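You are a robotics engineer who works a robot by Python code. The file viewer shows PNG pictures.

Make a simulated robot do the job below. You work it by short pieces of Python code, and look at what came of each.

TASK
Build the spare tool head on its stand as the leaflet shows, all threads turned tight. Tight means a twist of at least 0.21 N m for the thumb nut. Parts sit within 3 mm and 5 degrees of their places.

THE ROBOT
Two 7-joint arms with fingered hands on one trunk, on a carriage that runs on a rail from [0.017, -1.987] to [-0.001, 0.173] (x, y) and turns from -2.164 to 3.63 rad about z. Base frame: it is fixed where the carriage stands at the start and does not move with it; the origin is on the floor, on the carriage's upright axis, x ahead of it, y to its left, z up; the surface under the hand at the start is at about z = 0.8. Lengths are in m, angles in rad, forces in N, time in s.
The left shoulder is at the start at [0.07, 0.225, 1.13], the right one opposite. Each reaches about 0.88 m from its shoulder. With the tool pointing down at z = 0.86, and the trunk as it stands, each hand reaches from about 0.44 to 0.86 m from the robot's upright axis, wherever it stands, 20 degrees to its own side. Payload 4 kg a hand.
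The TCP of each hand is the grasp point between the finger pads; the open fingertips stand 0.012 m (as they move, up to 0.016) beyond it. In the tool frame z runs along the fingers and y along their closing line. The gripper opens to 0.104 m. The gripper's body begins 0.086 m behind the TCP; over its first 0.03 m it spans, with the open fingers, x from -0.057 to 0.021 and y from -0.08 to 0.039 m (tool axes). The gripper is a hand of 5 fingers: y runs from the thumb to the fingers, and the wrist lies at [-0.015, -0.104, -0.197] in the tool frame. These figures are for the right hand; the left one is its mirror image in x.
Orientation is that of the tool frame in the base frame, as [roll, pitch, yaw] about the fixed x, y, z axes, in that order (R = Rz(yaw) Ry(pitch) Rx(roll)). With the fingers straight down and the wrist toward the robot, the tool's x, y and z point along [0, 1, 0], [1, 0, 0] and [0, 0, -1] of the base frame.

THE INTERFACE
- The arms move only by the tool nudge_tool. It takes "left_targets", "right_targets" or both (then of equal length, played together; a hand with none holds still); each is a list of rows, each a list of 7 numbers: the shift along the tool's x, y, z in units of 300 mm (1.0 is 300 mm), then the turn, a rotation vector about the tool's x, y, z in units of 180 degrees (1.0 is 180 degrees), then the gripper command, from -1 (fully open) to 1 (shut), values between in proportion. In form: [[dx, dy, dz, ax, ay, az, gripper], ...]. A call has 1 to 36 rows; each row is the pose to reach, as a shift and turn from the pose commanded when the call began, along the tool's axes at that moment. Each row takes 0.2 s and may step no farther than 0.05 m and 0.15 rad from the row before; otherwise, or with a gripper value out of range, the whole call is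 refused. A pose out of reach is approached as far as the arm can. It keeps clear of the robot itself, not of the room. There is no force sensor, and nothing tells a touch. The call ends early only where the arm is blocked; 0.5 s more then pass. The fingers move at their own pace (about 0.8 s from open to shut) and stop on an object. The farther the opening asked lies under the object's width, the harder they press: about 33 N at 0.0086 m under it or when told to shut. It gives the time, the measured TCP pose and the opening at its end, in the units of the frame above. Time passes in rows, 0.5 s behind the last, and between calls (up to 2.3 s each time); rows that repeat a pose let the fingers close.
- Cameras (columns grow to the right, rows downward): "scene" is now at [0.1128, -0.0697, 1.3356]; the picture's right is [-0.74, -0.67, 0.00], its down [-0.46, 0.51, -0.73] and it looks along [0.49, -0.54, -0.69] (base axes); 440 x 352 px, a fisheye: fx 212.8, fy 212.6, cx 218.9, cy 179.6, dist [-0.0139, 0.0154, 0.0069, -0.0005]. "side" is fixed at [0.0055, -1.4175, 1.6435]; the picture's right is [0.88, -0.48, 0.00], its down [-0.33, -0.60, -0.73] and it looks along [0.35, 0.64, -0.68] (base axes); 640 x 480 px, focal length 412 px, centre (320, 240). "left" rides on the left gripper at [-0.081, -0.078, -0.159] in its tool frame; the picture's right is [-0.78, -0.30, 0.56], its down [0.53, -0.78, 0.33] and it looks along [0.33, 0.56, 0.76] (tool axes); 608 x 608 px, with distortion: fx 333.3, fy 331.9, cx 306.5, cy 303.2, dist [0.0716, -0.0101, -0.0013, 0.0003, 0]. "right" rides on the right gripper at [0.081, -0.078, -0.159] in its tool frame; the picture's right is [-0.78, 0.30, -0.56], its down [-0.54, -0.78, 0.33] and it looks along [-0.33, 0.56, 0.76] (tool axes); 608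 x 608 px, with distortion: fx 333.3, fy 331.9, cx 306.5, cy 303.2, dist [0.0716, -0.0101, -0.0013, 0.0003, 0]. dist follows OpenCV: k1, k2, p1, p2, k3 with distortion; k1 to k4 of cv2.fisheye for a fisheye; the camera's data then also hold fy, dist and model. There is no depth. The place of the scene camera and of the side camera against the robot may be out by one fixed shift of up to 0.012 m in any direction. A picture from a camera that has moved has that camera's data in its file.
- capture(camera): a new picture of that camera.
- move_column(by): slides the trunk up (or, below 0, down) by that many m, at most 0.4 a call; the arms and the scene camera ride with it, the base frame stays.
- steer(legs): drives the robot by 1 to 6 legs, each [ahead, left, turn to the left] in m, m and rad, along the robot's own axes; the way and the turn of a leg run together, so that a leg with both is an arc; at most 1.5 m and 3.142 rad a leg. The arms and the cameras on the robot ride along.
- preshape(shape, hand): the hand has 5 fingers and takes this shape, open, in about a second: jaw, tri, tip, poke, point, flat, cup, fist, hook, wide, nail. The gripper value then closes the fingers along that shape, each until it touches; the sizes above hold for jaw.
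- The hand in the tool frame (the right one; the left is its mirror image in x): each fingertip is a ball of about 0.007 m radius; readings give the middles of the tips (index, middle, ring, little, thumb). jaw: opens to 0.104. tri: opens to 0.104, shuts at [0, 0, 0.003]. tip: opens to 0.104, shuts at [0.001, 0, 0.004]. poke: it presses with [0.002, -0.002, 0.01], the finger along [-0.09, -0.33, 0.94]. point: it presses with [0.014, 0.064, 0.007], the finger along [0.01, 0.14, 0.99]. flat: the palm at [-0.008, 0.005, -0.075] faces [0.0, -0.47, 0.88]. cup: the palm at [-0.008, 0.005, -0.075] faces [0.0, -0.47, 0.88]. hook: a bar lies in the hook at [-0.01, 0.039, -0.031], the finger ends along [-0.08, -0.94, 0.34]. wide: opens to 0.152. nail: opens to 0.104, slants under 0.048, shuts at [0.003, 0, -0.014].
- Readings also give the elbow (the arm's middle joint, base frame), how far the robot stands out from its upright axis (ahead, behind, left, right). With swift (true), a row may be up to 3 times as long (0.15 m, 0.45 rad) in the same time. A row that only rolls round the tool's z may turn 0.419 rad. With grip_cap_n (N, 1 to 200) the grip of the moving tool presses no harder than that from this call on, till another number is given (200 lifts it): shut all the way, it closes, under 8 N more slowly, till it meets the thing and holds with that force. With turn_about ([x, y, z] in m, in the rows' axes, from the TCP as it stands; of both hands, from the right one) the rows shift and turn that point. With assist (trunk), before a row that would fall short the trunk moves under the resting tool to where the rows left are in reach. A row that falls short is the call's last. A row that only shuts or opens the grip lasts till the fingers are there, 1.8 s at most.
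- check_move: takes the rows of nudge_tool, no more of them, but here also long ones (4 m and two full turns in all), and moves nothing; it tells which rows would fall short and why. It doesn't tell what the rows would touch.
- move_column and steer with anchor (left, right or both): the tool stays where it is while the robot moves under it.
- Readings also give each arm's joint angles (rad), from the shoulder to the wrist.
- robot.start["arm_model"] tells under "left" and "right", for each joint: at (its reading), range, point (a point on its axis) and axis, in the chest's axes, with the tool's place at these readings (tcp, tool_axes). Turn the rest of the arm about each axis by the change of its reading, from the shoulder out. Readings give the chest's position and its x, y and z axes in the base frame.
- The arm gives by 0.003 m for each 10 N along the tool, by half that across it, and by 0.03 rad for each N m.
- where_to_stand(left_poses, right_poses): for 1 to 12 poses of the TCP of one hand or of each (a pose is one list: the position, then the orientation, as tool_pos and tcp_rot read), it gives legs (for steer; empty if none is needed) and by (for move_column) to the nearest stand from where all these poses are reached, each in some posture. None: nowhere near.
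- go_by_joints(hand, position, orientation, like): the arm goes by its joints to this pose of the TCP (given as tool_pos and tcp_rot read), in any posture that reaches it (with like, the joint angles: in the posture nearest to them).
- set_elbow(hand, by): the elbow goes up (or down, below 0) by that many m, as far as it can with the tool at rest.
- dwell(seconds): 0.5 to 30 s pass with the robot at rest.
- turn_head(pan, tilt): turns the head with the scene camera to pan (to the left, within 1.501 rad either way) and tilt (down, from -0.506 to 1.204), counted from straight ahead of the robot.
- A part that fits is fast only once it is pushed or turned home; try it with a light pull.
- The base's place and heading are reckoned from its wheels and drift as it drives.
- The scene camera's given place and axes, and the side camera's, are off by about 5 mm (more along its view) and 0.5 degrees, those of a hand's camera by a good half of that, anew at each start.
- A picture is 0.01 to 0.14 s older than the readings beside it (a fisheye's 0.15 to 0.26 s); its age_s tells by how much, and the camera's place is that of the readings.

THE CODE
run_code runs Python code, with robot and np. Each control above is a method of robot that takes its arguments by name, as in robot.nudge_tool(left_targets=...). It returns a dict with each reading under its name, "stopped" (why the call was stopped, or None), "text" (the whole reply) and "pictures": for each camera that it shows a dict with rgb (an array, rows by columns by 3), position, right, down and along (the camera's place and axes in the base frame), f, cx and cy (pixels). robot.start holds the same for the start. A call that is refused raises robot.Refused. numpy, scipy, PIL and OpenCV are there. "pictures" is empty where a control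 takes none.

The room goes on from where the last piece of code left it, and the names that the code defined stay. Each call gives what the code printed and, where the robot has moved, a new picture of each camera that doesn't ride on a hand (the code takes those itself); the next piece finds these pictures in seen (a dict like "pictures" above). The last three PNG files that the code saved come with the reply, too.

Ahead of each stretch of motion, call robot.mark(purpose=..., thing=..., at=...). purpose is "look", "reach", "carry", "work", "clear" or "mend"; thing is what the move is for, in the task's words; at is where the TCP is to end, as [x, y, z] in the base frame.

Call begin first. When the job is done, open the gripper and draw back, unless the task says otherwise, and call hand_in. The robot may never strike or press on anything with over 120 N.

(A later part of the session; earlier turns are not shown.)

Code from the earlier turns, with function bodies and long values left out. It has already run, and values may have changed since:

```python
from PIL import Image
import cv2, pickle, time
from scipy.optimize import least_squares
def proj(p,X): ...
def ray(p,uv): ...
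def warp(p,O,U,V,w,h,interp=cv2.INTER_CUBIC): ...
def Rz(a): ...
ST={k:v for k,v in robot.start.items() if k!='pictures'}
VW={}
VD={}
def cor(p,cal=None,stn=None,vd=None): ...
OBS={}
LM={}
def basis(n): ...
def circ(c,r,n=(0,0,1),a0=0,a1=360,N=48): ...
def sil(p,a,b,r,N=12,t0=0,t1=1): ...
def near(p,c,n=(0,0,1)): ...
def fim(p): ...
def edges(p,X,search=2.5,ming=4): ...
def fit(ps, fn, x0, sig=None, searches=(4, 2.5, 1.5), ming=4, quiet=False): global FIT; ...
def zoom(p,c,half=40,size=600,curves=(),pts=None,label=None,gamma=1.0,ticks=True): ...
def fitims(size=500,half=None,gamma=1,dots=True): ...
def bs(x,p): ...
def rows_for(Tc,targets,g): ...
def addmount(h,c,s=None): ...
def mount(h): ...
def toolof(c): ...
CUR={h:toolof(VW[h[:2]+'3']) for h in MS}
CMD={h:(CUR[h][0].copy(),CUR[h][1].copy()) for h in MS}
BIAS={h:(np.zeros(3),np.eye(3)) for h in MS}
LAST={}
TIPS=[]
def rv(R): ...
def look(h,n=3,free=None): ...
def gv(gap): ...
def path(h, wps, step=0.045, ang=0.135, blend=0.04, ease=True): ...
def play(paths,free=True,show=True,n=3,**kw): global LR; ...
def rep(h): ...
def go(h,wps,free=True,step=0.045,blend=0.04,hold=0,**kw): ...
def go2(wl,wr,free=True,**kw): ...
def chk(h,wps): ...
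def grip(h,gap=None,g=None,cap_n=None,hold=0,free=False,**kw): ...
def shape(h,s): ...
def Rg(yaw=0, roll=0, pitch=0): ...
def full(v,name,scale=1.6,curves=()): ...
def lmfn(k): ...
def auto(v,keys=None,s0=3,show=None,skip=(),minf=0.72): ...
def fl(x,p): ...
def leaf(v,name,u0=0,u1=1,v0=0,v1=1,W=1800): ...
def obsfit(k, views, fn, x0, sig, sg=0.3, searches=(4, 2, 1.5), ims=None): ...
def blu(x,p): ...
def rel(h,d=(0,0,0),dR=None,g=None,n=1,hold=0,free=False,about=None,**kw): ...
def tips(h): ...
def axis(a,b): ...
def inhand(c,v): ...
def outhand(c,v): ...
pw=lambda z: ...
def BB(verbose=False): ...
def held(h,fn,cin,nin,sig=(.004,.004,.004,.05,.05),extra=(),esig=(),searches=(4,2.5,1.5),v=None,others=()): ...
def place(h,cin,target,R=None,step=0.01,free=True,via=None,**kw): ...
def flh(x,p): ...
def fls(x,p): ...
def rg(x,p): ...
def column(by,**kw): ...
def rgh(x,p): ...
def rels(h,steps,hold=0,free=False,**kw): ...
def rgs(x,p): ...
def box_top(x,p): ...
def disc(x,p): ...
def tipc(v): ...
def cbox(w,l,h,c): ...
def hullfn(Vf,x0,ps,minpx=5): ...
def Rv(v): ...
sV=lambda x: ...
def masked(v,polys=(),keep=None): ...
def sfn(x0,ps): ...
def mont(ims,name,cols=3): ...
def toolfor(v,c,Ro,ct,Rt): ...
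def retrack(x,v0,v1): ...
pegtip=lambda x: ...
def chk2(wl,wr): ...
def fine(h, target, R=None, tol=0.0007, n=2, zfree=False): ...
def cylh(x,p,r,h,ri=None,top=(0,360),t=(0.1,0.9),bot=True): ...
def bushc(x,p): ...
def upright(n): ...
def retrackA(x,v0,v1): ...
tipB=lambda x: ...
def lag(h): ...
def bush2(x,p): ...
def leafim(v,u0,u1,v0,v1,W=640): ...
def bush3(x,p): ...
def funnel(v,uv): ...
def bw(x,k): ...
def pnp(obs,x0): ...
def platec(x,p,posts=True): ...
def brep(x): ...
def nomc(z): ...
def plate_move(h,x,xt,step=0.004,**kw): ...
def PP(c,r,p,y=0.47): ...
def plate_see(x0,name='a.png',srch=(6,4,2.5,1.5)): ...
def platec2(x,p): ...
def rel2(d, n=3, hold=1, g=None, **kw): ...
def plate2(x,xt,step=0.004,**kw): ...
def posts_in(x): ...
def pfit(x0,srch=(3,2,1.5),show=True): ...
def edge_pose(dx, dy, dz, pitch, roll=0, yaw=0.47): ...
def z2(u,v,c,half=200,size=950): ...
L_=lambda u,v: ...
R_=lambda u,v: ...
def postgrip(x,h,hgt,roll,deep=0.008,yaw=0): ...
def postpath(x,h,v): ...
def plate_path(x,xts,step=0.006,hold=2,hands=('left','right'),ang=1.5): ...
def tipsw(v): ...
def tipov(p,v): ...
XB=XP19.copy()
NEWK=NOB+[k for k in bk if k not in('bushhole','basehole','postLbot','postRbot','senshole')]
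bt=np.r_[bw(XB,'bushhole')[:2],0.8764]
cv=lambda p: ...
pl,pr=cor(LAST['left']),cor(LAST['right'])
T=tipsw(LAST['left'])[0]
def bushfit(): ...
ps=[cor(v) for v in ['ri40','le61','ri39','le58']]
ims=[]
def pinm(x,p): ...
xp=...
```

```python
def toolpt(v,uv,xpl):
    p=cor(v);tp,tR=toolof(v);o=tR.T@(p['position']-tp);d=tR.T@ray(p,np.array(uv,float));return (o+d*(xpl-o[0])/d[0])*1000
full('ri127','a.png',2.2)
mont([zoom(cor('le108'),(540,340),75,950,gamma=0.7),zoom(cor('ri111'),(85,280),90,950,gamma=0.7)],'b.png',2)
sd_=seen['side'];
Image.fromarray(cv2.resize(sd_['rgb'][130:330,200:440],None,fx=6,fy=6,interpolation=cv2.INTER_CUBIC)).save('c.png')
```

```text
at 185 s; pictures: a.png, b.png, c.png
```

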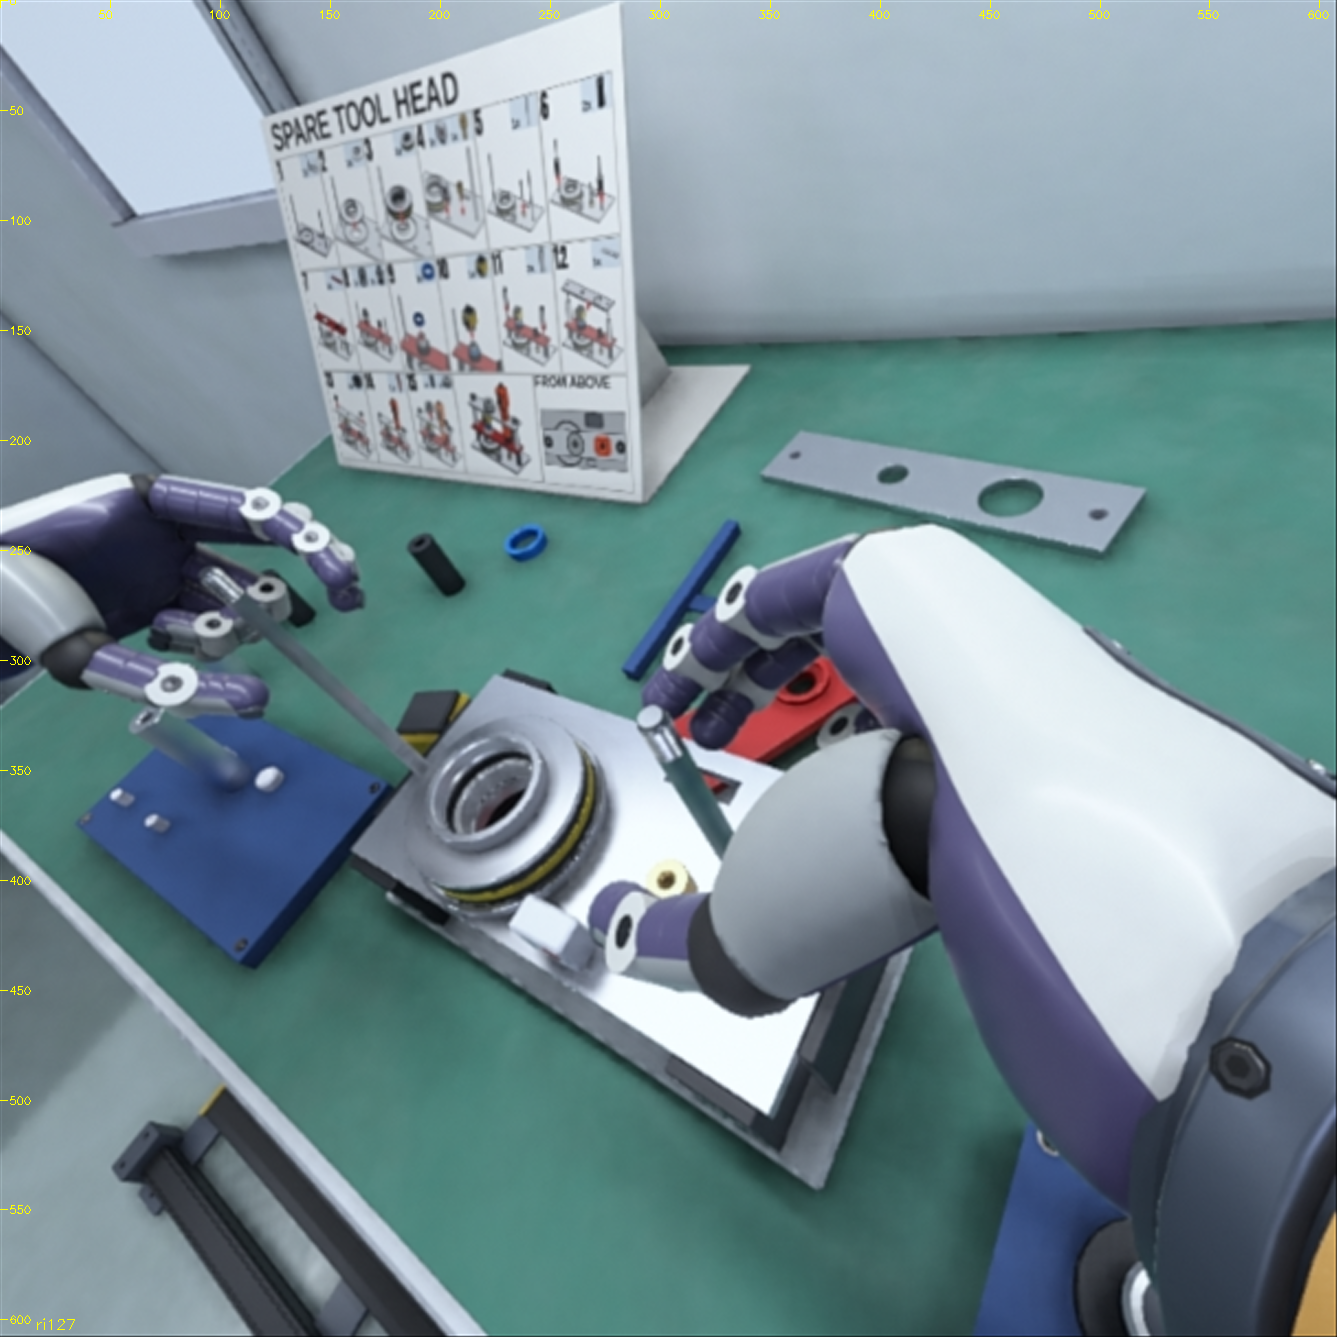

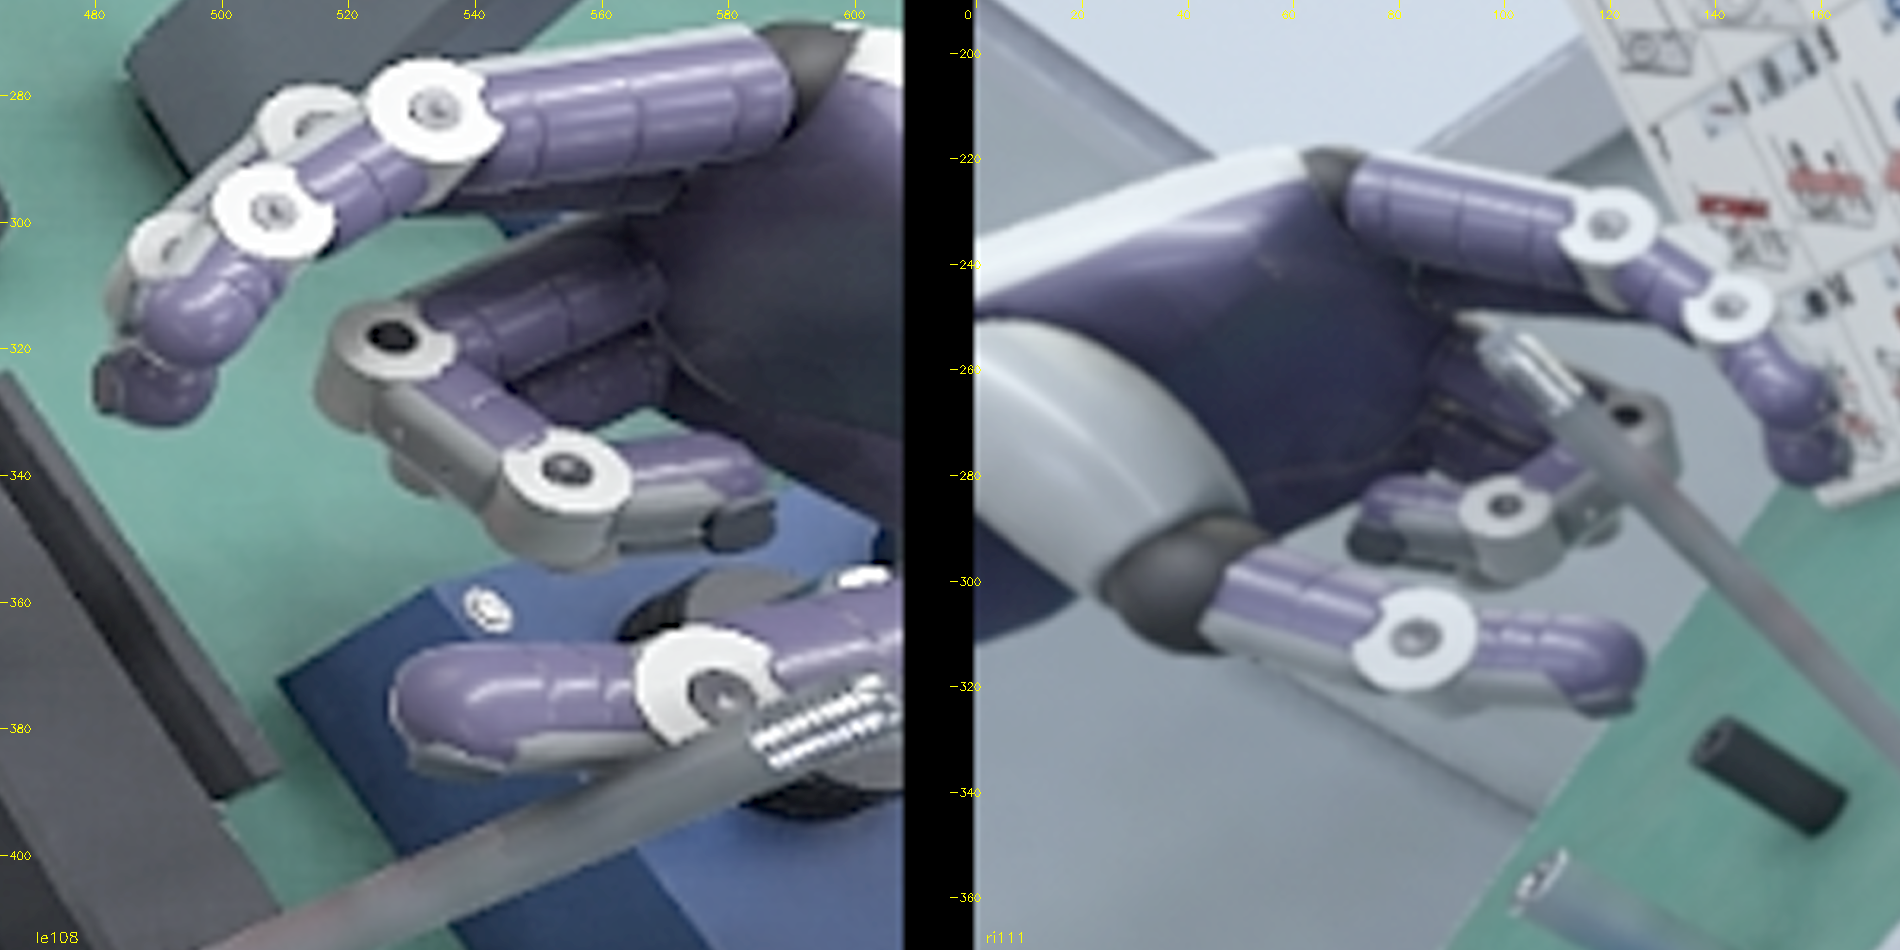

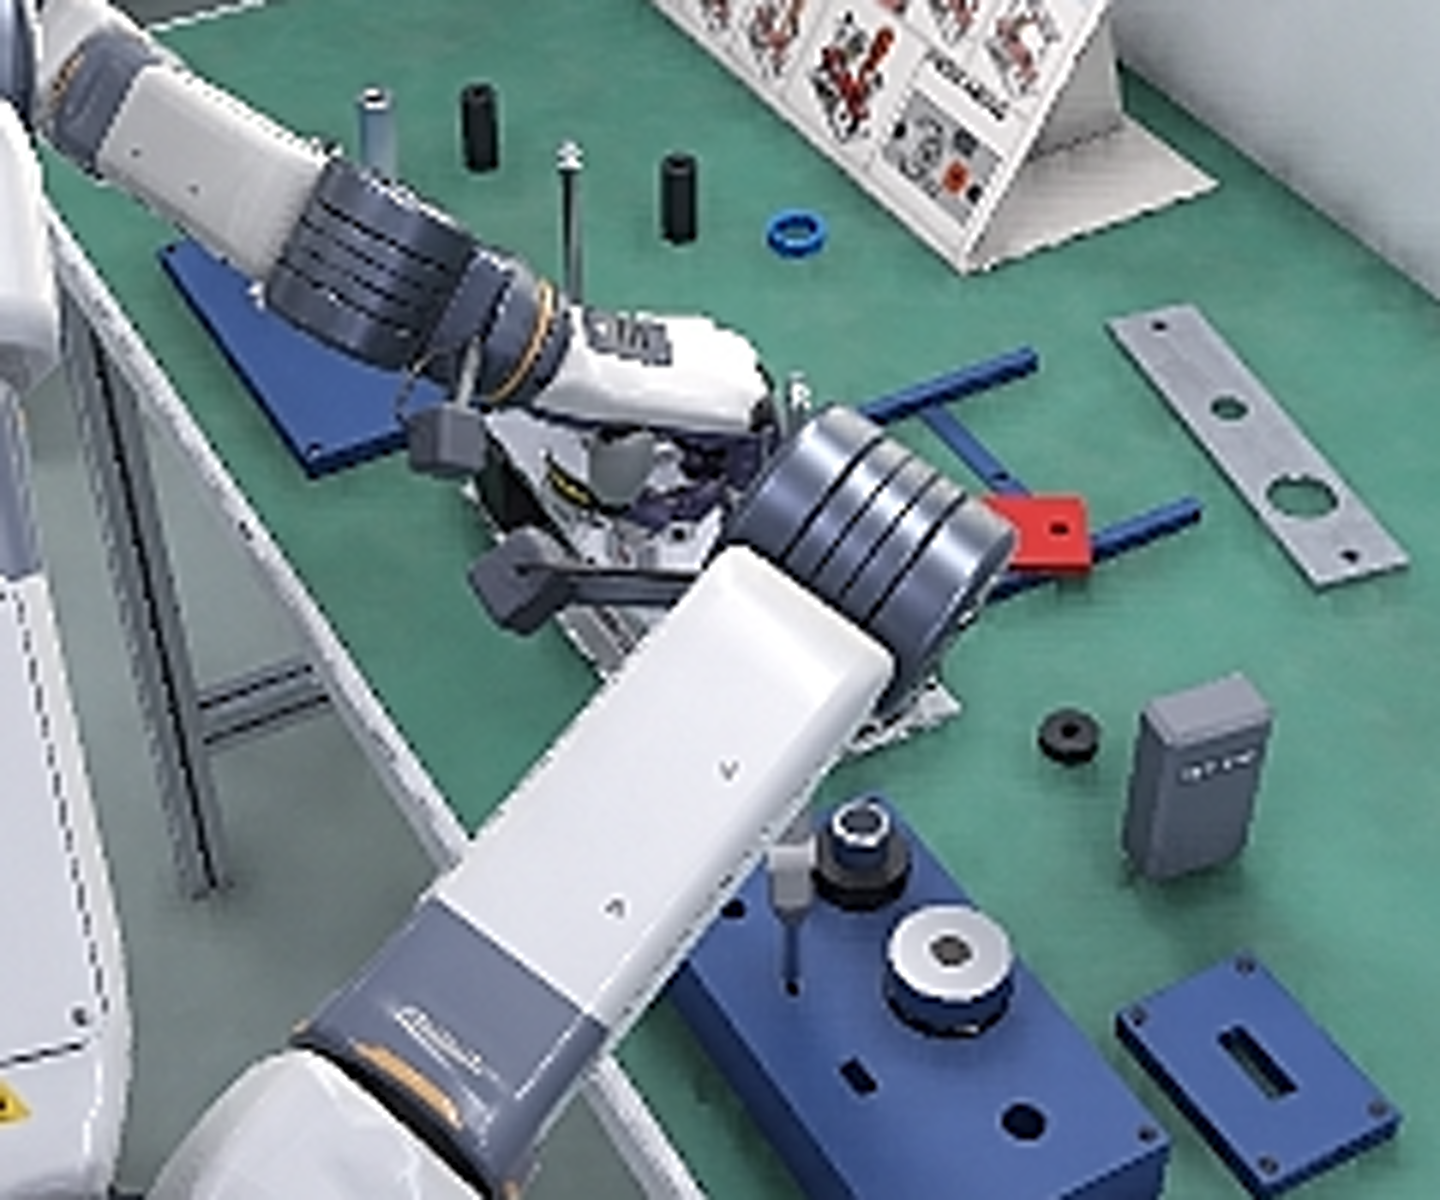

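```python
def tray(v,tv,uv):
    p=cor(v);tp,tR=toolof(tv);o=tR.T@(p['position']-tp);d=tR.T@ray(p,np.array(uv,float));m=np.array([-1,1,1]) if VW[tv]['cam']=='left' else np.ones(3);return o*m,d*m
def ttri(rs):
    A=sum(np.eye(3)-np.outer(d,d) for o,d in rs);b=sum((np.eye(3)-np.outer(d,d))@o for o,d in rs);x=np.linalg.solve(A,b);return np.round(x*1000,1),np.round([np.linalg.norm(np.cross(x-o,d))*1000 for o,d in rs],1)
A_=lambda *uv:tray('le108','ri109',uv);B_=lambda *uv:tray('ri111','le110',uv);C_=lambda *uv:tray('ri109','ri109',uv)
for k,rs in dict(PIP=[A_(534,282),B_(119.5,232.5),C_(333.5,272)],DIP=[A_(508,298),B_(142.5,247.5),C_(306.5,295.5)],tIP=[A_(579,375),B_(83.5,310),C_(283,418)],tMCP=[B_(39,300),C_(338,430)],iMCP=[A_(592,278),B_(69,226),C_(392,259)],rPIP=[A_(527,318),B_(123,268),C_(381,329)],rDIP=[A_(555,339),B_(100,285.5)]).items(): print(k,*ttri(rs))
print([t for t in TIPS if t[1] in('tip','jaw','nail','wide')][-12:])
```

```text
PIP [ 18.6  38.5 -34.5] [0.5 0.6 0.2]
DIP [17.6 33.8 -9.1] [0.4 0.6 0.4]
tIP [  9.5 -38.4 -15.9] [0.4 0.1 0.4]
tMCP [  4.5 -43.1 -52.5] [0. 0.]
iMCP [ 14.9  26.1 -75.7] [0.  0.4 0.4]
rPIP [-21.6  25.3 -34.1] [0.6 0.6 0.4]
rDIP [-24.3  -0.3 -41.7] [0.1 0.1]
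[('right', 'tip', -1, 0.0961, [[0.0, 0.056, 0.0032], [-0.009, -0.0031, -0.0438], [-0.0251, -0.0069, -0.0546], [-0.0362, -0.0084, -0.0619], [0.0004, -0.0585, 0.0024]])]
at 185 s; pictures: none, as the robot has not moved
```

```python
def hand_sph(h,gap=0.04,shp='tri'):
    d=(gap-0.04)*500;C=[]
    def ch(n,*J):
        for (a,ra),(b,rb) in zip(J[:-1],J[1:]):
            a,b=np.array(a,float),np.array(b,float);N=int(np.linalg.norm(b-a)/min(4,ra/2))+2
            for t in np.linspace(0,1,N): C.append((*(a+(b-a)*t),ra+(rb-ra)*t,n))
    def fing(n,x0,x1,dz=0): ch(n,((x0,26,-76),10),((x0*.5+x1*.5,38.5+.5*d,-34.5+dz*.3),9),((x0*.2+x1*.8,34+.8*d,-9+dz*.7),8.3),((x1,27+d,4+dz),7))
    def curl(n,x0,x1,dz=0): ch(n,((x0,26,-76),10),((x0,25,-34+dz),9),(((x0+x1)/2,0,-42+dz),8.3),((x1,-7,-56+dz),7))
    if shp in('tri','jaw'): fing(0,11,9 if shp=='tri' else 6);fing(1,-8,-9 if shp=='tri' else -11)
    else: fing(0,11,0);curl(1,-9,-9,7)
    if shp=='jaw': fing(2,-28,-28,-4);fing(3,-46,-43,-18)
    else: curl(2,-29,-25);curl(3,-47,-36,-6)
    ch(4,((0,-28-d,3),7.5),((1,-38.4-.8*d,-16),9.5),((4,-43-.5*d,-52.5),12),((2,-38-.25*d,-78),19),((0,-30,-102),20))
    for x in(7,-8,-26,-44): ch(5,((x,24,-80),13),((x*.9-2,-12,-108),17),((x*.55-7,-55,-146),19))
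    ch(6,((-15,-68,-160),35),((-15,-104,-197),48));ch(7,((88,-89,-174),24),((40,-90,-180),14),((0,-90,-180),14))
    C=np.array(C);C[:,:4]/=1000
    if h=='left':C[:,0]*=-1
    return C
HN=['index','middle','ring','little','thumb','palm','wrist','cam']
OB={}
def ocyl(n,c,r,z0,z1): OB[n]=('c',np.array(c[:2],float),r,z0,z1)
def obox(n,c,sx,sy,z0,z1,yaw=0): OB[n]=('b',np.array(c[:2],float),np.array([sx,sy])/2,z0,z1,yaw)
def sdf(o,P):
    dz=np.maximum(o[3]-P[:,2],P[:,2]-o[4])
    if o[0]=='c': q=np.c_[np.linalg.norm(P[:,:2]-o[1],axis=1)-o[2],dz]
    else: q=np.c_[np.abs((P[:,:2]-o[1])@Rz(o[5])[:2,:2])-o[2],dz]
    return np.linalg.norm(np.maximum(q,0),axis=1)+np.minimum(q.max(1),0)
def clear(h,poses,shp='tri',skip=(),lim=0.02,extra=None,real=True,show=True):
    best={}
    for i,q in enumerate(poses):
        p,R=q[0],q[1];gap=(1-q[2])*0.052
        if not real: p=p+BIAS[h][0]
        C=hand_sph(h,gap,shp)
        if extra is not None: C=np.r_[C,np.c_[extra,np.full(len(extra),8)]]
        P=p+C[:,:3]@R.T
        for n,o in OB.items():
            if n in skip: continue
            d=sdf(o,P)-C[:,3];j=d.argmin()
            if d[j]<best.get(n,(lim,))[0]: best[n]=(d[j],(HN+['held'])[int(C[j,4])],i)
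    if show: print(h,'clear:',{n:(round(v[0]*1000,1),v[1],v[2]) for n,v in sorted(best.items(),key=lambda t:t[1][0])})
    return best
ZP=XB[2];ZT=0.798
obox('table',(0.6,-0.6),0.66,2,0.7,ZT);obox('base',XB,0.132,0.26,ZT,ZP,0.45)
for s in 'LR': ocyl('post'+s,bw(XB,'post%sbot'%s),0.004,ZP,ZP+0.1545)
ocyl('ring',bw(XB,'basehole'),0.05,ZP,ZP+0.027);ocyl('ring2',bw(XB,'basehole'),0.03,ZP,ZP+0.033);obox('sensor',bw(XB,'senshole'),0.017,0.027,ZP,ZP+0.02);ocyl('bush',bw(XB,'bushhole'),0.009,ZP,ZP+0.0135)
rc=np.mean([LM['rack'+k] for k in('FL','FR','BL','BR')],0);print(rc,[LM['rack'+k] for k in('FL','FR','BL','BR')],{k:LM[k] for k in['lens','adaptor','sil1top','sil2top','blk1top','blk2top','spring','cam','blue','nutL','nutR']})
obox('rack',rc,0.125,0.205,ZT,0.844);ocyl('lens',LM['lens'],0.02,0.844,0.877);ocyl('adaptor',LM['adaptor'],0.028,0.844,0.866);ocyl('pin',LM['pintop'],0.0035,0.844,0.9045)
obox('box',(0.54,-0.83),0.06,0.035,ZT,0.89);obox('peg',(0.37,-0.30),0.15,0.22,ZT,0.815)
for k in['sil1','sil2','blk1','blk2']: ocyl(k,LM[k+'top'],0.011,ZT,LM[k+'top'][2])
ocyl('spring',LM['spring'],0.012,ZT,0.83);ocyl('cube',LM['cam'],0.025,ZT,0.844);obox('leaflet',(0.80,-0.21),0.2,0.44,ZT,0.86);obox('leaflet2',(0.83,-0.21),0.17,0.44,ZT,0.92);obox('leaflet3',(0.86,-0.21),0.15,0.44,ZT,1.06)
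# overlay check
def hov(p,h,v,shp): 
    tp,tR=toolof(v);C=hand_sph(h,VW[v]['gap'],shp)[::3];return [(circ(tp+tR@c[:3],c[3],n=p['position']-tp-tR@c[:3],N=16),1) for c in C]
p=cor('ri111');full(p,'a.png',1.5,hov(p,'left','le110','tri'))
bh=bw(XB,'bushhole')
for roll in(-15,-20,-25): clear('right',[(bh+[0,0,0.060],Rg(60,roll,0),gv(0.025))],'tip',lim=0.03)
chk('right',[(np.array([0.341,-0.868,0.95]),Rg(60,-22,0)),(np.array([0.341,-0.868,0.897]),Rg(60,-22,0)),(np.array([0.341,-0.868,0.95]),Rg(60,-22,0)),(np.array([0.37,-0.70,0.96]),Rg(60,-22,0)),(np.array([0.434,-0.653,0.96]),Rg(60,-22,0)),(np.array([0.434,-0.653,0.92]),Rg(60,-22,0))]);
```

```text
[ 0.372  -0.8957  0.844 ] [array([ 0.3181, -0.7955,  0.8439]), array([ 0.3197, -0.9969,  0.844 ]), array([ 0.4245, -0.7946,  0.844 ]), array([ 0.4258, -0.9959,  0.8442])] {'lens': array([ 0.3972, -0.8278,  0.8766]), 'adaptor': array([ 0.3969, -0.8976,  0.8657]), 'sil1top': array([ 0.3847, -0.2908,  0.8897]), 'sil2top': array([ 0.4492, -0.1872,  0.876 ]), 'blk1top': array([ 0.5916, -0.3011,  0.8491]), 'blk2top': array([ 0.5206, -0.1716,  0.8487]), 'spring': array([ 0.4286, -0.1437,  0.8242]), 'cam': array([ 0.4707, -0.4265,  0.8442]), 'blue': array([ 0.6469, -0.3406,  0.8093]), 'nutL': array([ 0.396 , -0.4381,  0.8139]), 'nutR': array([ 0.5461, -0.7753,  0.814 ])}
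right clear: {'postR': (np.float64(18.8), 'palm', 0)}
right clear: {'postR': (np.float64(19.9), 'thumb', 0)}
right clear: {'postR': (np.float64(20.6), 'thumb', 0)}
every row is in reach
at 187 s; pictures: scene, side, a.png
```

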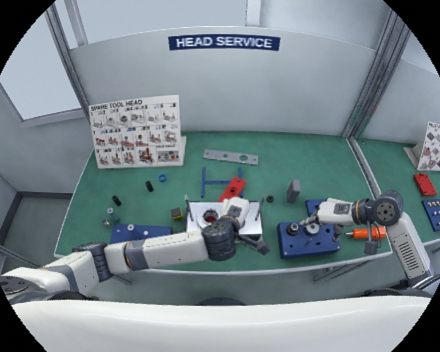

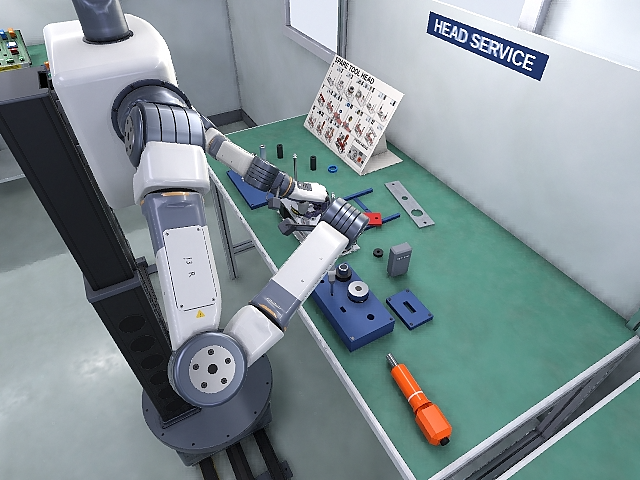

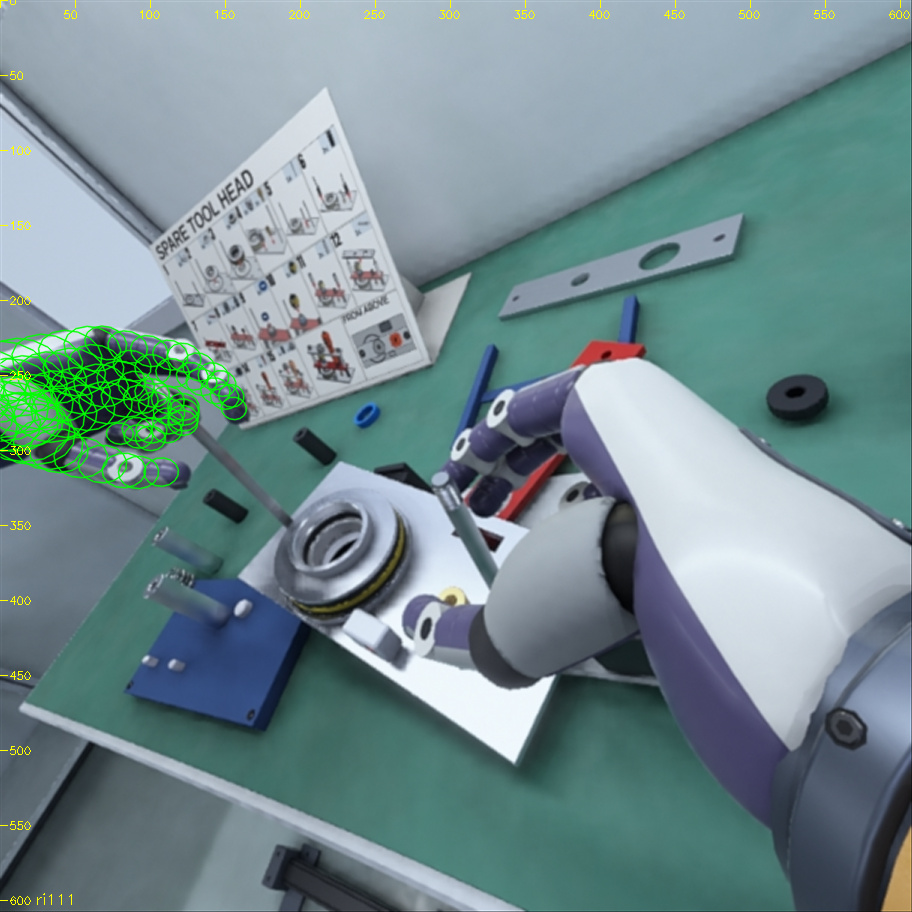

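```python
OBs=dict(OB);ocyl('pin2',bh,0.0036,ZP,ZP+0.07)
pR,pL=bw(XB,'postRbot'),bw(XB,'postLbot')
def mc(b,skip=()): 
    b={k:v for k,v in b.items() if k not in skip}
    if not b: return '>25'
    k=min(b,key=lambda k:b[k][0]);return '%s/%s %.0f'%(k,b[k][1],b[k][0]*1000)
for roll in(-25,-30,-40,-50):
    for yaw in(30,15,0,-20,-40,-60,-80):
        R=Rg(yaw,roll,0);q=[(pR+[0,0,0.042+dz]-R@[0,0,0.002],R,gv(0.03)) for dz in(0,0.02,0.05)]
        b=clear('left',q,skip=['pin'],lim=0.025,show=False)
        print(roll,yaw,'| own post',mc({k:v for k,v in b.items() if k=='postR'}),'| other',mc(b,['postR']))
```

```text
-25 30 | own post postR/thumb 12 | other pin2/ring -12
-25 15 | own post postR/thumb 12 | other pin2/ring -6
-25 0 | own post postR/thumb 12 | other pin2/ring -5
-25 -20 | own post postR/thumb 12 | other pin2/ring 5
-25 -40 | own post postR/thumb 12 | other pin2/thumb 12
-25 -60 | own post postR/thumb 12 | other pin2/thumb 0
-25 -80 | own post postR/thumb 12 | other pin2/thumb -1
-30 30 | own post postR/thumb 12 | other pin2/ring -12
-30 15 | own post postR/thumb 12 | other pin2/ring -8
-30 0 | own post postR/thumb 12 | other pin2/ring -8
-30 -20 | own post postR/thumb 12 | other pin2/ring 3
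-30 -40 | own post postR/thumb 12 | other pin2/thumb 8
-30 -60 | own post postR/thumb 12 | other pin2/thumb -2
-30 -80 | own post postR/thumb 12 | other pin2/thumb -0
-40 30 | own post postR/thumb 12 | other pin2/ring -11
-40 15 | own post postR/thumb 12 | other pin2/ring -10
-40 0 | own post postR/thumb 12 | other pin2/ring -11
-40 -20 | own post postR/thumb 12 | other pin2/ring 4
-40 -40 | own post postR/thumb 12 | other postL/wrist -1
-40 -60 | own post postR/thumb 12 | other pin2/thumb -7
-40 -80 | own post postR/thumb 12 | other pin2/thumb 2
-50 30 | own post postR/middle 11 | other pin2/ring -10
-50 15 | own post postR/middle 11 | other pin2/ring -11
-50 0 | own post postR/middle 11 | other pin2/ring -11
-50 -20 | own post postR/middle 11 | other postL/wrist -4
-50 -40 | own post postR/middle 11 | other postL/wrist -18
-50 -60 | own post postR/middle 11 | other pin2/thumb -8
-50 -80 | own post postR/middle 11 | other pin2/thumb 3
at 187 s; pictures: none, as the robot has not moved
```

```python
OB.clear();OB.update(OBs)
def camat(h,p,R):
    t,Rm=mount(h);q=dict(VW[LAST[h]]);A=R@Rm;q.update(position=p+R@t,right=A[:,0],down=A[:,1],along=A[:,2]);return q
RS=Rg(-70,-25,0);hovL=np.array([0.585,-0.31,0.93])
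q=camat('left',hovL,RS);print(q['position'],proj(q,bh+[0,0,0.015]),proj(q,pL+[0,0,0.15]),proj(q,pL),proj(q,LM['blk1top']))
pl0,Rl0=CUR['left']
wl=[(pl0+[0,0,0.012],Rl0,None,0.012),(pl0+[0,0.004,0.15],Rl0,None),(np.array([0.55,-0.47,1.04]),Rg(-45,-10,5),None),(hovL,RS,None)]
RPIN=Rg(60,-15,0);npin=axis(xp[3],xp[4]);gp=xp[:3]-npin*0.009;tp_=gp-RPIN@[0.0005,0,0.0035]
wr=[(tp_+[0,0,0.022],RPIN,gv(0.03),0.02),(tp_,RPIN,gv(0.024),0.008)]
chk2([w[:2] for w in wl],[w[:2] for w in wr])
BIAS['left']=(np.array([0.001,0.001,0.003]),BIAS['left'][1])
vl=path('left',wl,blend=0.04);vr=path('right',wr,blend=0.005)
clear('left',[(p,R,1) for p,R,g in vl[1:]],'tip',real=False,lim=0.04);clear('right',vr,'tip',real=False,lim=0.04);print(len(vl),len(vr))
```

```text
[ 0.5537 -0.2377  1.1077] [461.4791  97.6677] [576.3848  -5.2192] [491.5861 208.1241] [321.0633 414.2644]
every row is in reach
left clear: {'bush': (np.float64(1.7), 'thumb', 0), 'sensor': (np.float64(12.1), 'thumb', 0), 'base': (np.float64(15.2), 'thumb', 0), 'postR': (np.float64(27.0), 'index', 0), 'ring': (np.float64(34.9), 'thumb', 0), 'ring2': (np.float64(39.0), 'little', 0)}
right clear: {'pin': (np.float64(8.3), 'thumb', 5), 'lens': (np.float64(28.9), 'index', 5)}
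15 6
at 189 s; pictures: scene, side
```

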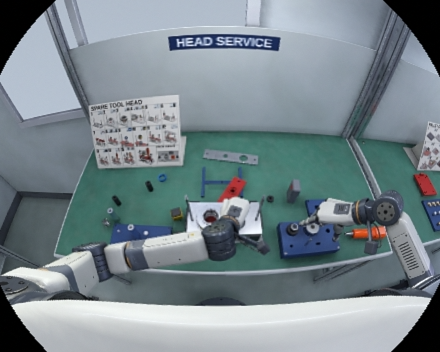

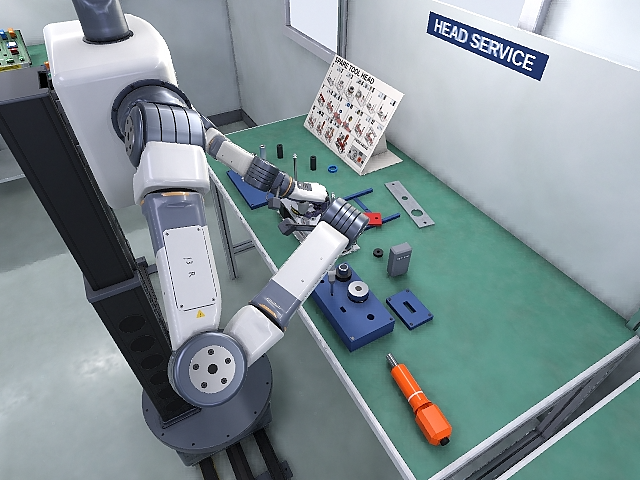

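```python
robot.mark(purpose='reach',thing='bit',at=[float(v) for v in tp_])
play({'left':vl,'right':vr},free=True)
assert CUR['left'][0][2]>0.92
shape('left','tri')
for h in('left','right'): look(h,free=True);print(auto(LAST[h],NEWK))
def vfix(v,sig=(0.0005,0.001)):
    ks=[k for vv,k in OBS if vv==v and k in LM]
    if len(ks)<3: return
    L=np.array([LM[k] for k in ks]);U=np.array([OBS[(v,k)][0] for k in ks]);S=np.array([OBS[(v,k)][1] for k in ks]);sg=np.r_[[sig[0]]*3,[sig[1]]*3]
    def f(d):
        e=np.nan_to_num((proj(cor(v,vd={v:d}),L)-U)/S[:,None]);n=np.linalg.norm(e,axis=1,keepdims=True)+1e-9;return np.r_[(e*np.sqrt(4*np.log1p(n*n/4))/n).ravel(),d/sg]
    VD[v]=least_squares(f,np.zeros(6),x_scale=0.001).x
def reg(*vs,skip=()):
    for v in vs or (LAST['left'],LAST['right']):
        for k in [k for k in OBS if k[0]==v]: OBS.pop(k)
        g=auto(v,NEWK,skip=skip);vfix(v);e=np.linalg.norm(proj(cor(v),np.array([LM[k] for k in g]))-np.array([OBS[(v,k)][0] for k in g]),axis=1) if g else [0]
        print(v,len(g),'lm, med %.2f'%np.median(e),np.round(VD.get(v,np.zeros(6))*1000,1))
    return [cor(v) for v in vs or (LAST['left'],LAST['right'])]
pl,pr=reg()
x=fit([pr,cor('ri133')],pinm,xp,[.002,.002,.0005,.01,.01,.0002],searches=(3,2,1.5));ims=fitims(600)
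print('grip point in hand',inhand(x[:3]-axis(x[3],x[4])*0.009,LAST['right'])*1000,ST['right_fingertips'])
xb=fit([pl,cor('ri137')],bush3,[*bh[:2],ZP+0.0135,0,0,0.0089,0.0131],[.002,.002,.003,.005,.005,.0002,.0003]);print('bush top above plate',(xb[2]-ZP)*1000)
mont(ims+fitims(600),'a.png',2);full(pl,'b.png');full(pr,'c.png',curves=tipc(LAST['right']))
```

```text
left le138 t 193.6 p [ 0.5813 -0.3083  0.9301] rot [-25.39  -0.34 -69.93] meas-cmd [-2.7  2.7  3.1] [-0.09  0.15 -0.19] gap 0.0 chest z 1.315
right ri139 t 193.6 p [ 0.3401 -0.8681  0.8997] rot [-15.07  -0.05  59.88] meas-cmd [-2.4  0.   0.1] [-0.14  0.01  0.07] gap 0.0242 chest z 1.315
tri [[-0.0074, 0.0563, 0.0042], [0.0091, 0.0542, 0.005], [0.025, -0.0073, -0.0553], [0.0371, -0.0077, -0.0619], [0.0005, -0.057, 0.0021]] 0.0995
['greymid', 'greybig', 'greyholeR', 'redhole', 'Hscrew', 'rackFL', 'rackBL', 'rackhole', 'holdFL', 'holdFR', 'pegBR', 'blk1top', 'nutL', 'nutR', 'baseBL', 'baseBR', 'baseFL', 'baseFR']
['greyholeL', 'greymid', 'redhole', 'Hscrew', 'rackFL', 'rackBL', 'rackBR', 'rackhole', 'holdFR', 'baseBR', 'baseFR']
le140 18 lm, med 0.25 [-0.8  0.3 -0.2  0.5 -0.4  1.1]
ri141 11 lm, med 0.37 [ 0.6 -0.   0.5 -0.6  0.9  0.3]
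fit [ 0.3422 -0.8673  0.9047 -0.0188  0.0116  0.0028] sd [0.38 0.13 0.41 9.62 4.51 0.07] inl 67/104 med 0.26
grip point in hand [-0.4588  1.571   4.1348] [[0.0, 0.0191, 0.0047], [-0.009, -0.0037, -0.0472], [-0.0251, -0.0069, -0.0546], [-0.0367, -0.0081, -0.0621], [0.0002, -0.0202, 0.0036]]
fit [ 0.4345 -0.6536  0.8712  0.0002  0.0004  0.0089  0.0134] sd [0.15 0.21 0.19 4.96 4.97 0.1  0.24] inl 111/128 med 0.19
bush top above plate 13.416801467922346
at 195 s; pictures: scene, side, a.png, b.png, c.png
```

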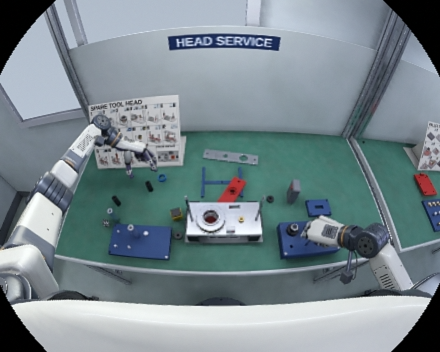

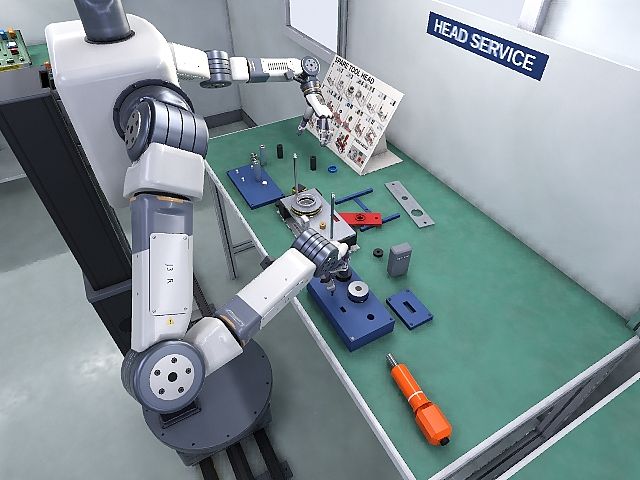

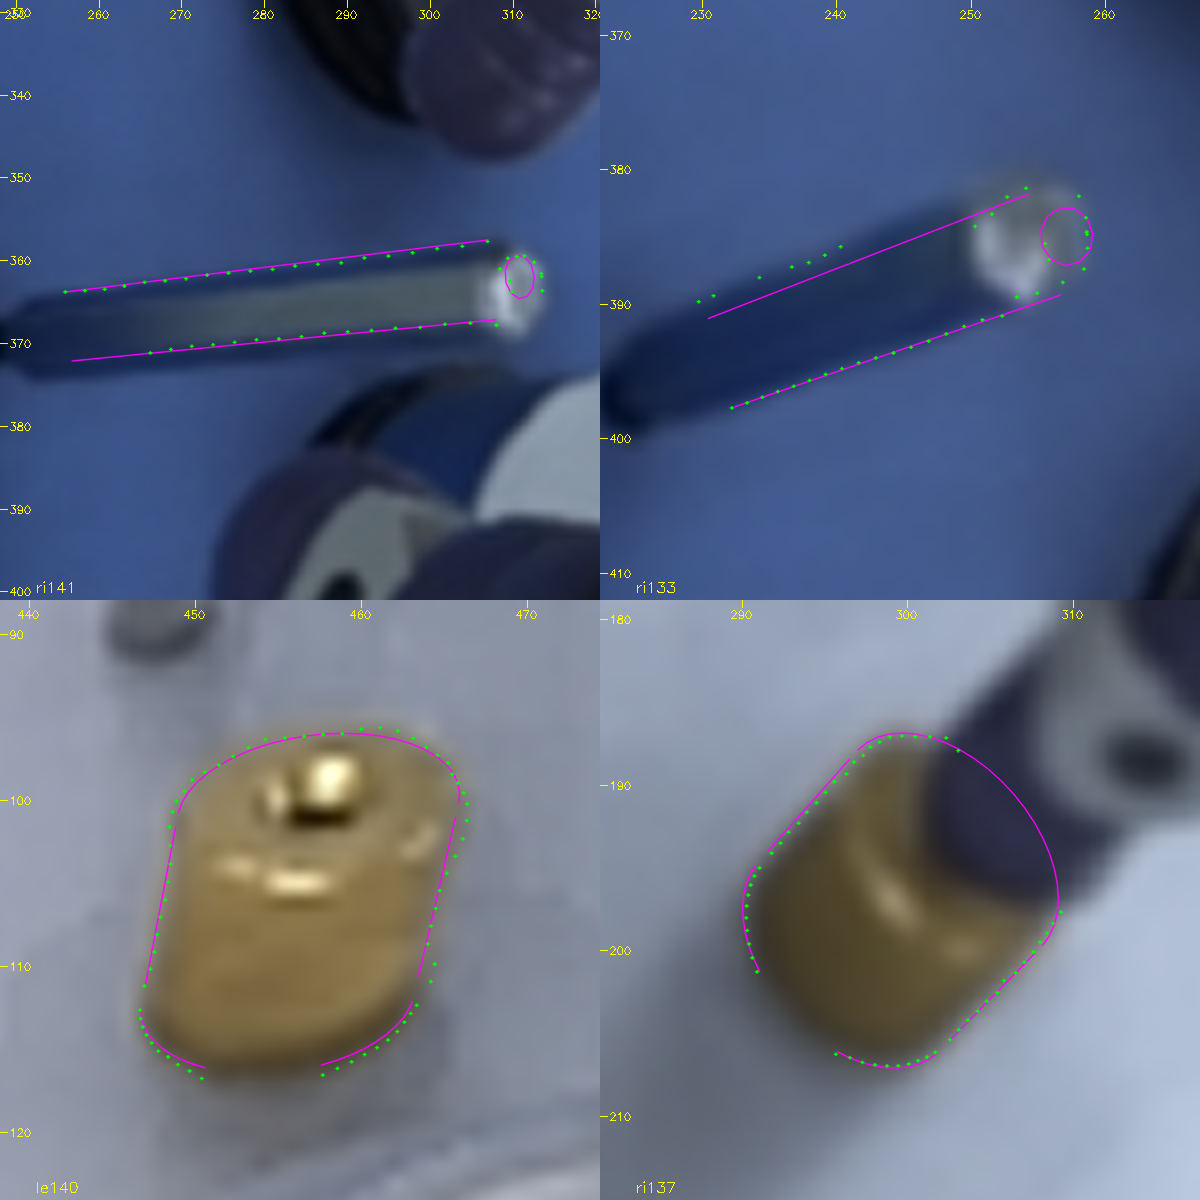

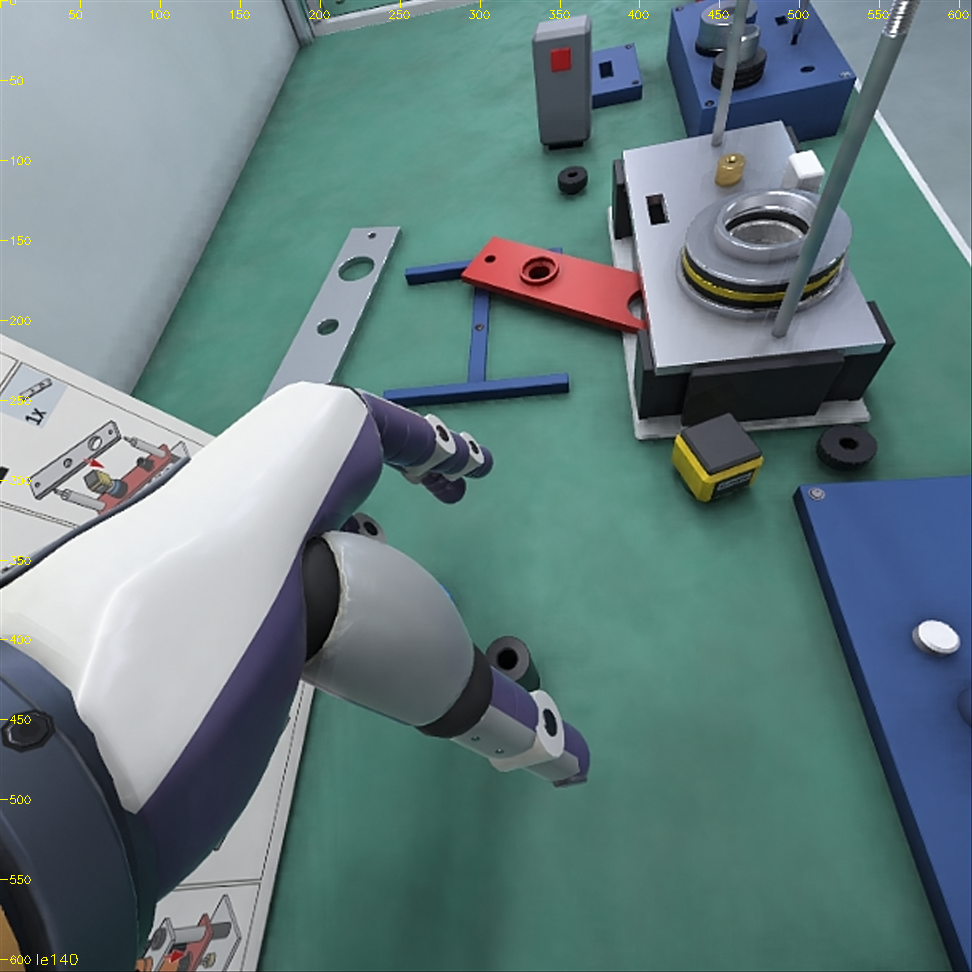

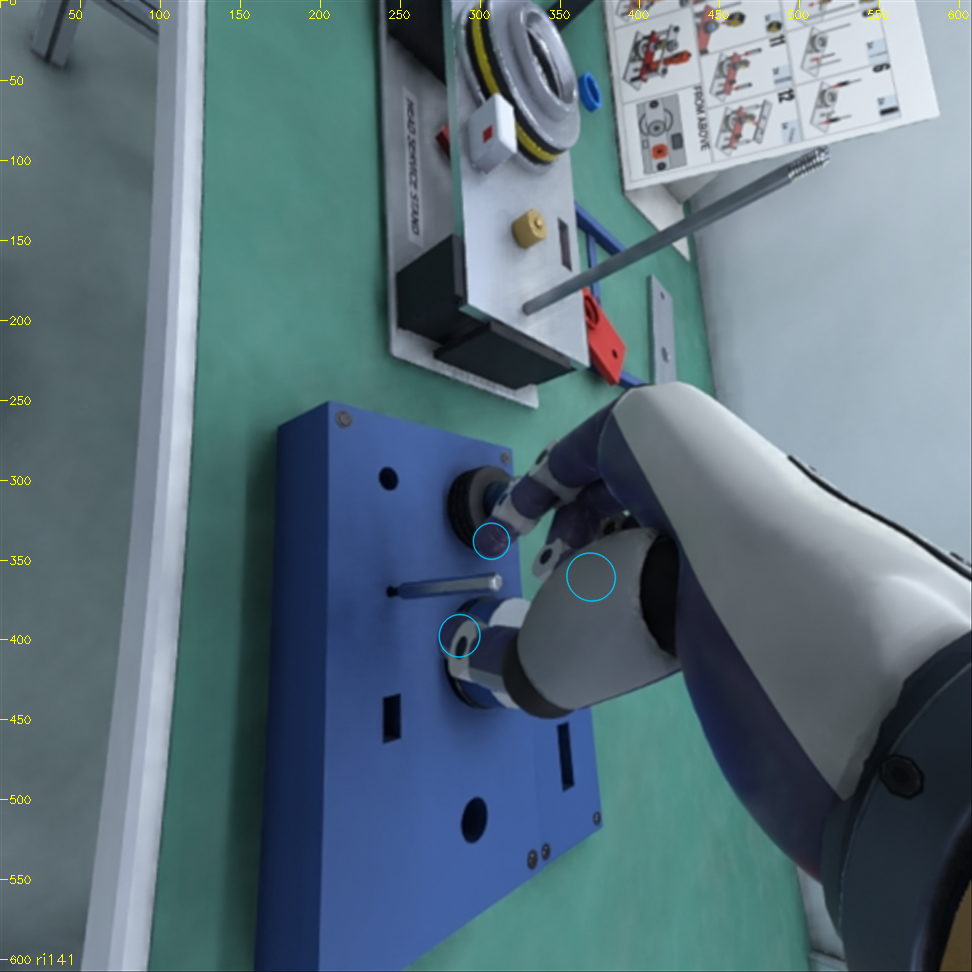

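```python
robot.mark(purpose='reach',thing='bit',at=[float(v) for v in CUR['right'][0]])
p,R=CMD['right'];d=R@np.array([0,0.0008,0])
play({'right':[(p+d,R,gv(0.012)),(p+d,R,gv(0.012)),(p+d,R,1.0),(p+d,R,1.0)]},free=False,grip_cap_n=12)
print(ST['right_fingertips'])
pr=reg(LAST['right'])[0]
mont([zoom(pr,(280,365),55,900,tipc(LAST['right']),gamma=0.7)],'a.png',1)
```

```text
right ri142 t 196.9 p [ 0.34   -0.8676  0.9   ] rot [-15.01  -0.04  59.77] meas-cmd [-2.9 -0.2  0.5] [-0.11  0.06 -0.04] gap 0.0072 chest z 1.3146
[[0.002, 0.0041, 0.0024], [-0.0087, -0.003, -0.0561], [-0.0252, -0.0056, -0.0646], [-0.0364, -0.0056, -0.0689], [0.0013, -0.0058, 0.0009]]
ri142 12 lm, med 0.20 [-0.1 -1.   0.1  0.8 -0.2  0.4]
at 198 s; pictures: scene, side, a.png
```

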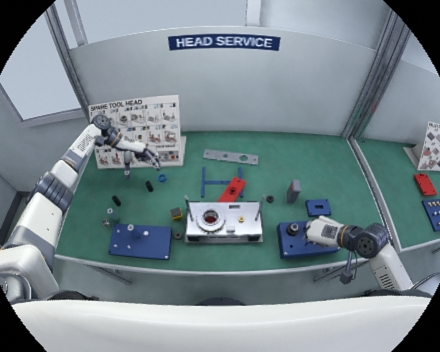

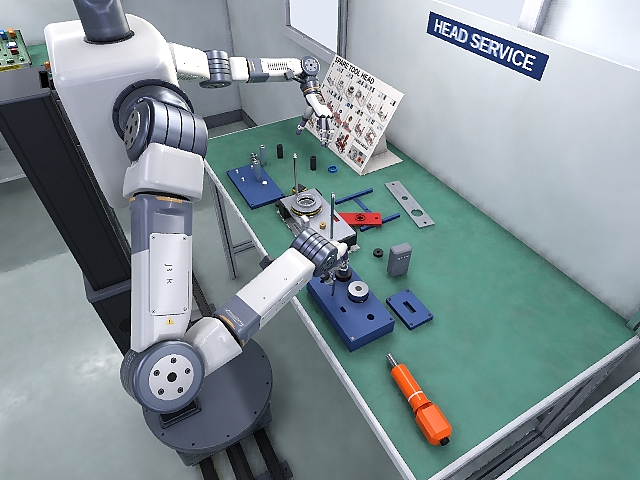

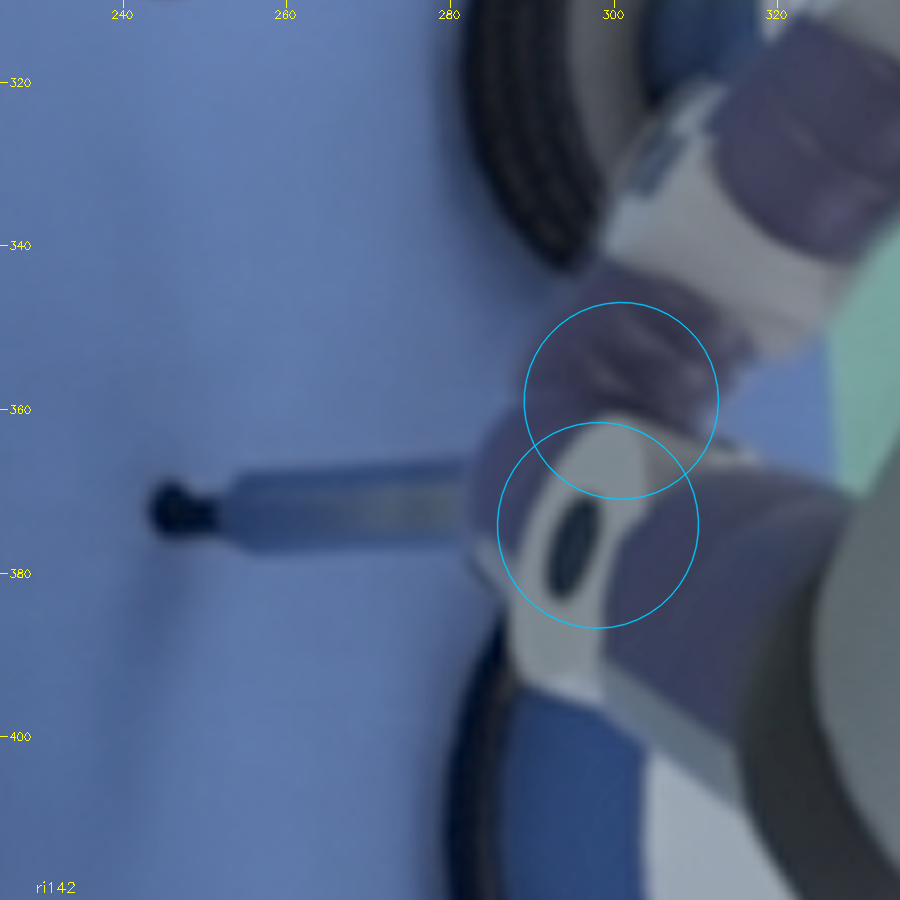

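```python
robot.mark(purpose='carry',thing='bit',at=[float(v) for v in CUR['right'][0]+[0,0,0.008]])
rel('right',(0.0005,0,0.008),n=2)
print(ST['right_fingertips']);look('left')
pl,pr=reg()
mont([zoom(pr,(280,365),55,900,tipc(LAST['right']),gamma=0.7),zoom(pl,(497,25),30,900,tipov(pl,LAST['right']),gamma=0.7)],'a.png',2)
```

```text
right ri143 t 199.9 p [ 0.3403 -0.8677  0.9056] rot [-14.88   0.04  59.75] meas-cmd [-3.1 -0.3 -1.9] [-0.11  0.22 -0.06] gap 0.0053 chest z 1.3147
[[0.0021, 0.0042, 0.0015], [-0.008, -0.0038, -0.05], [-0.0251, -0.007, -0.0563], [-0.0351, -0.0074, -0.0634], [0.0022, -0.0064, 0.0022]]
le144 17 lm, med 0.15 [-0.5 -0.1 -0.3  0.6 -0.3 -0.4]
ri143 12 lm, med 0.30 [ 0.8 -0.6 -0.2  0.2  0.7 -0.7]
at 203 s; pictures: scene, side, a.png
```

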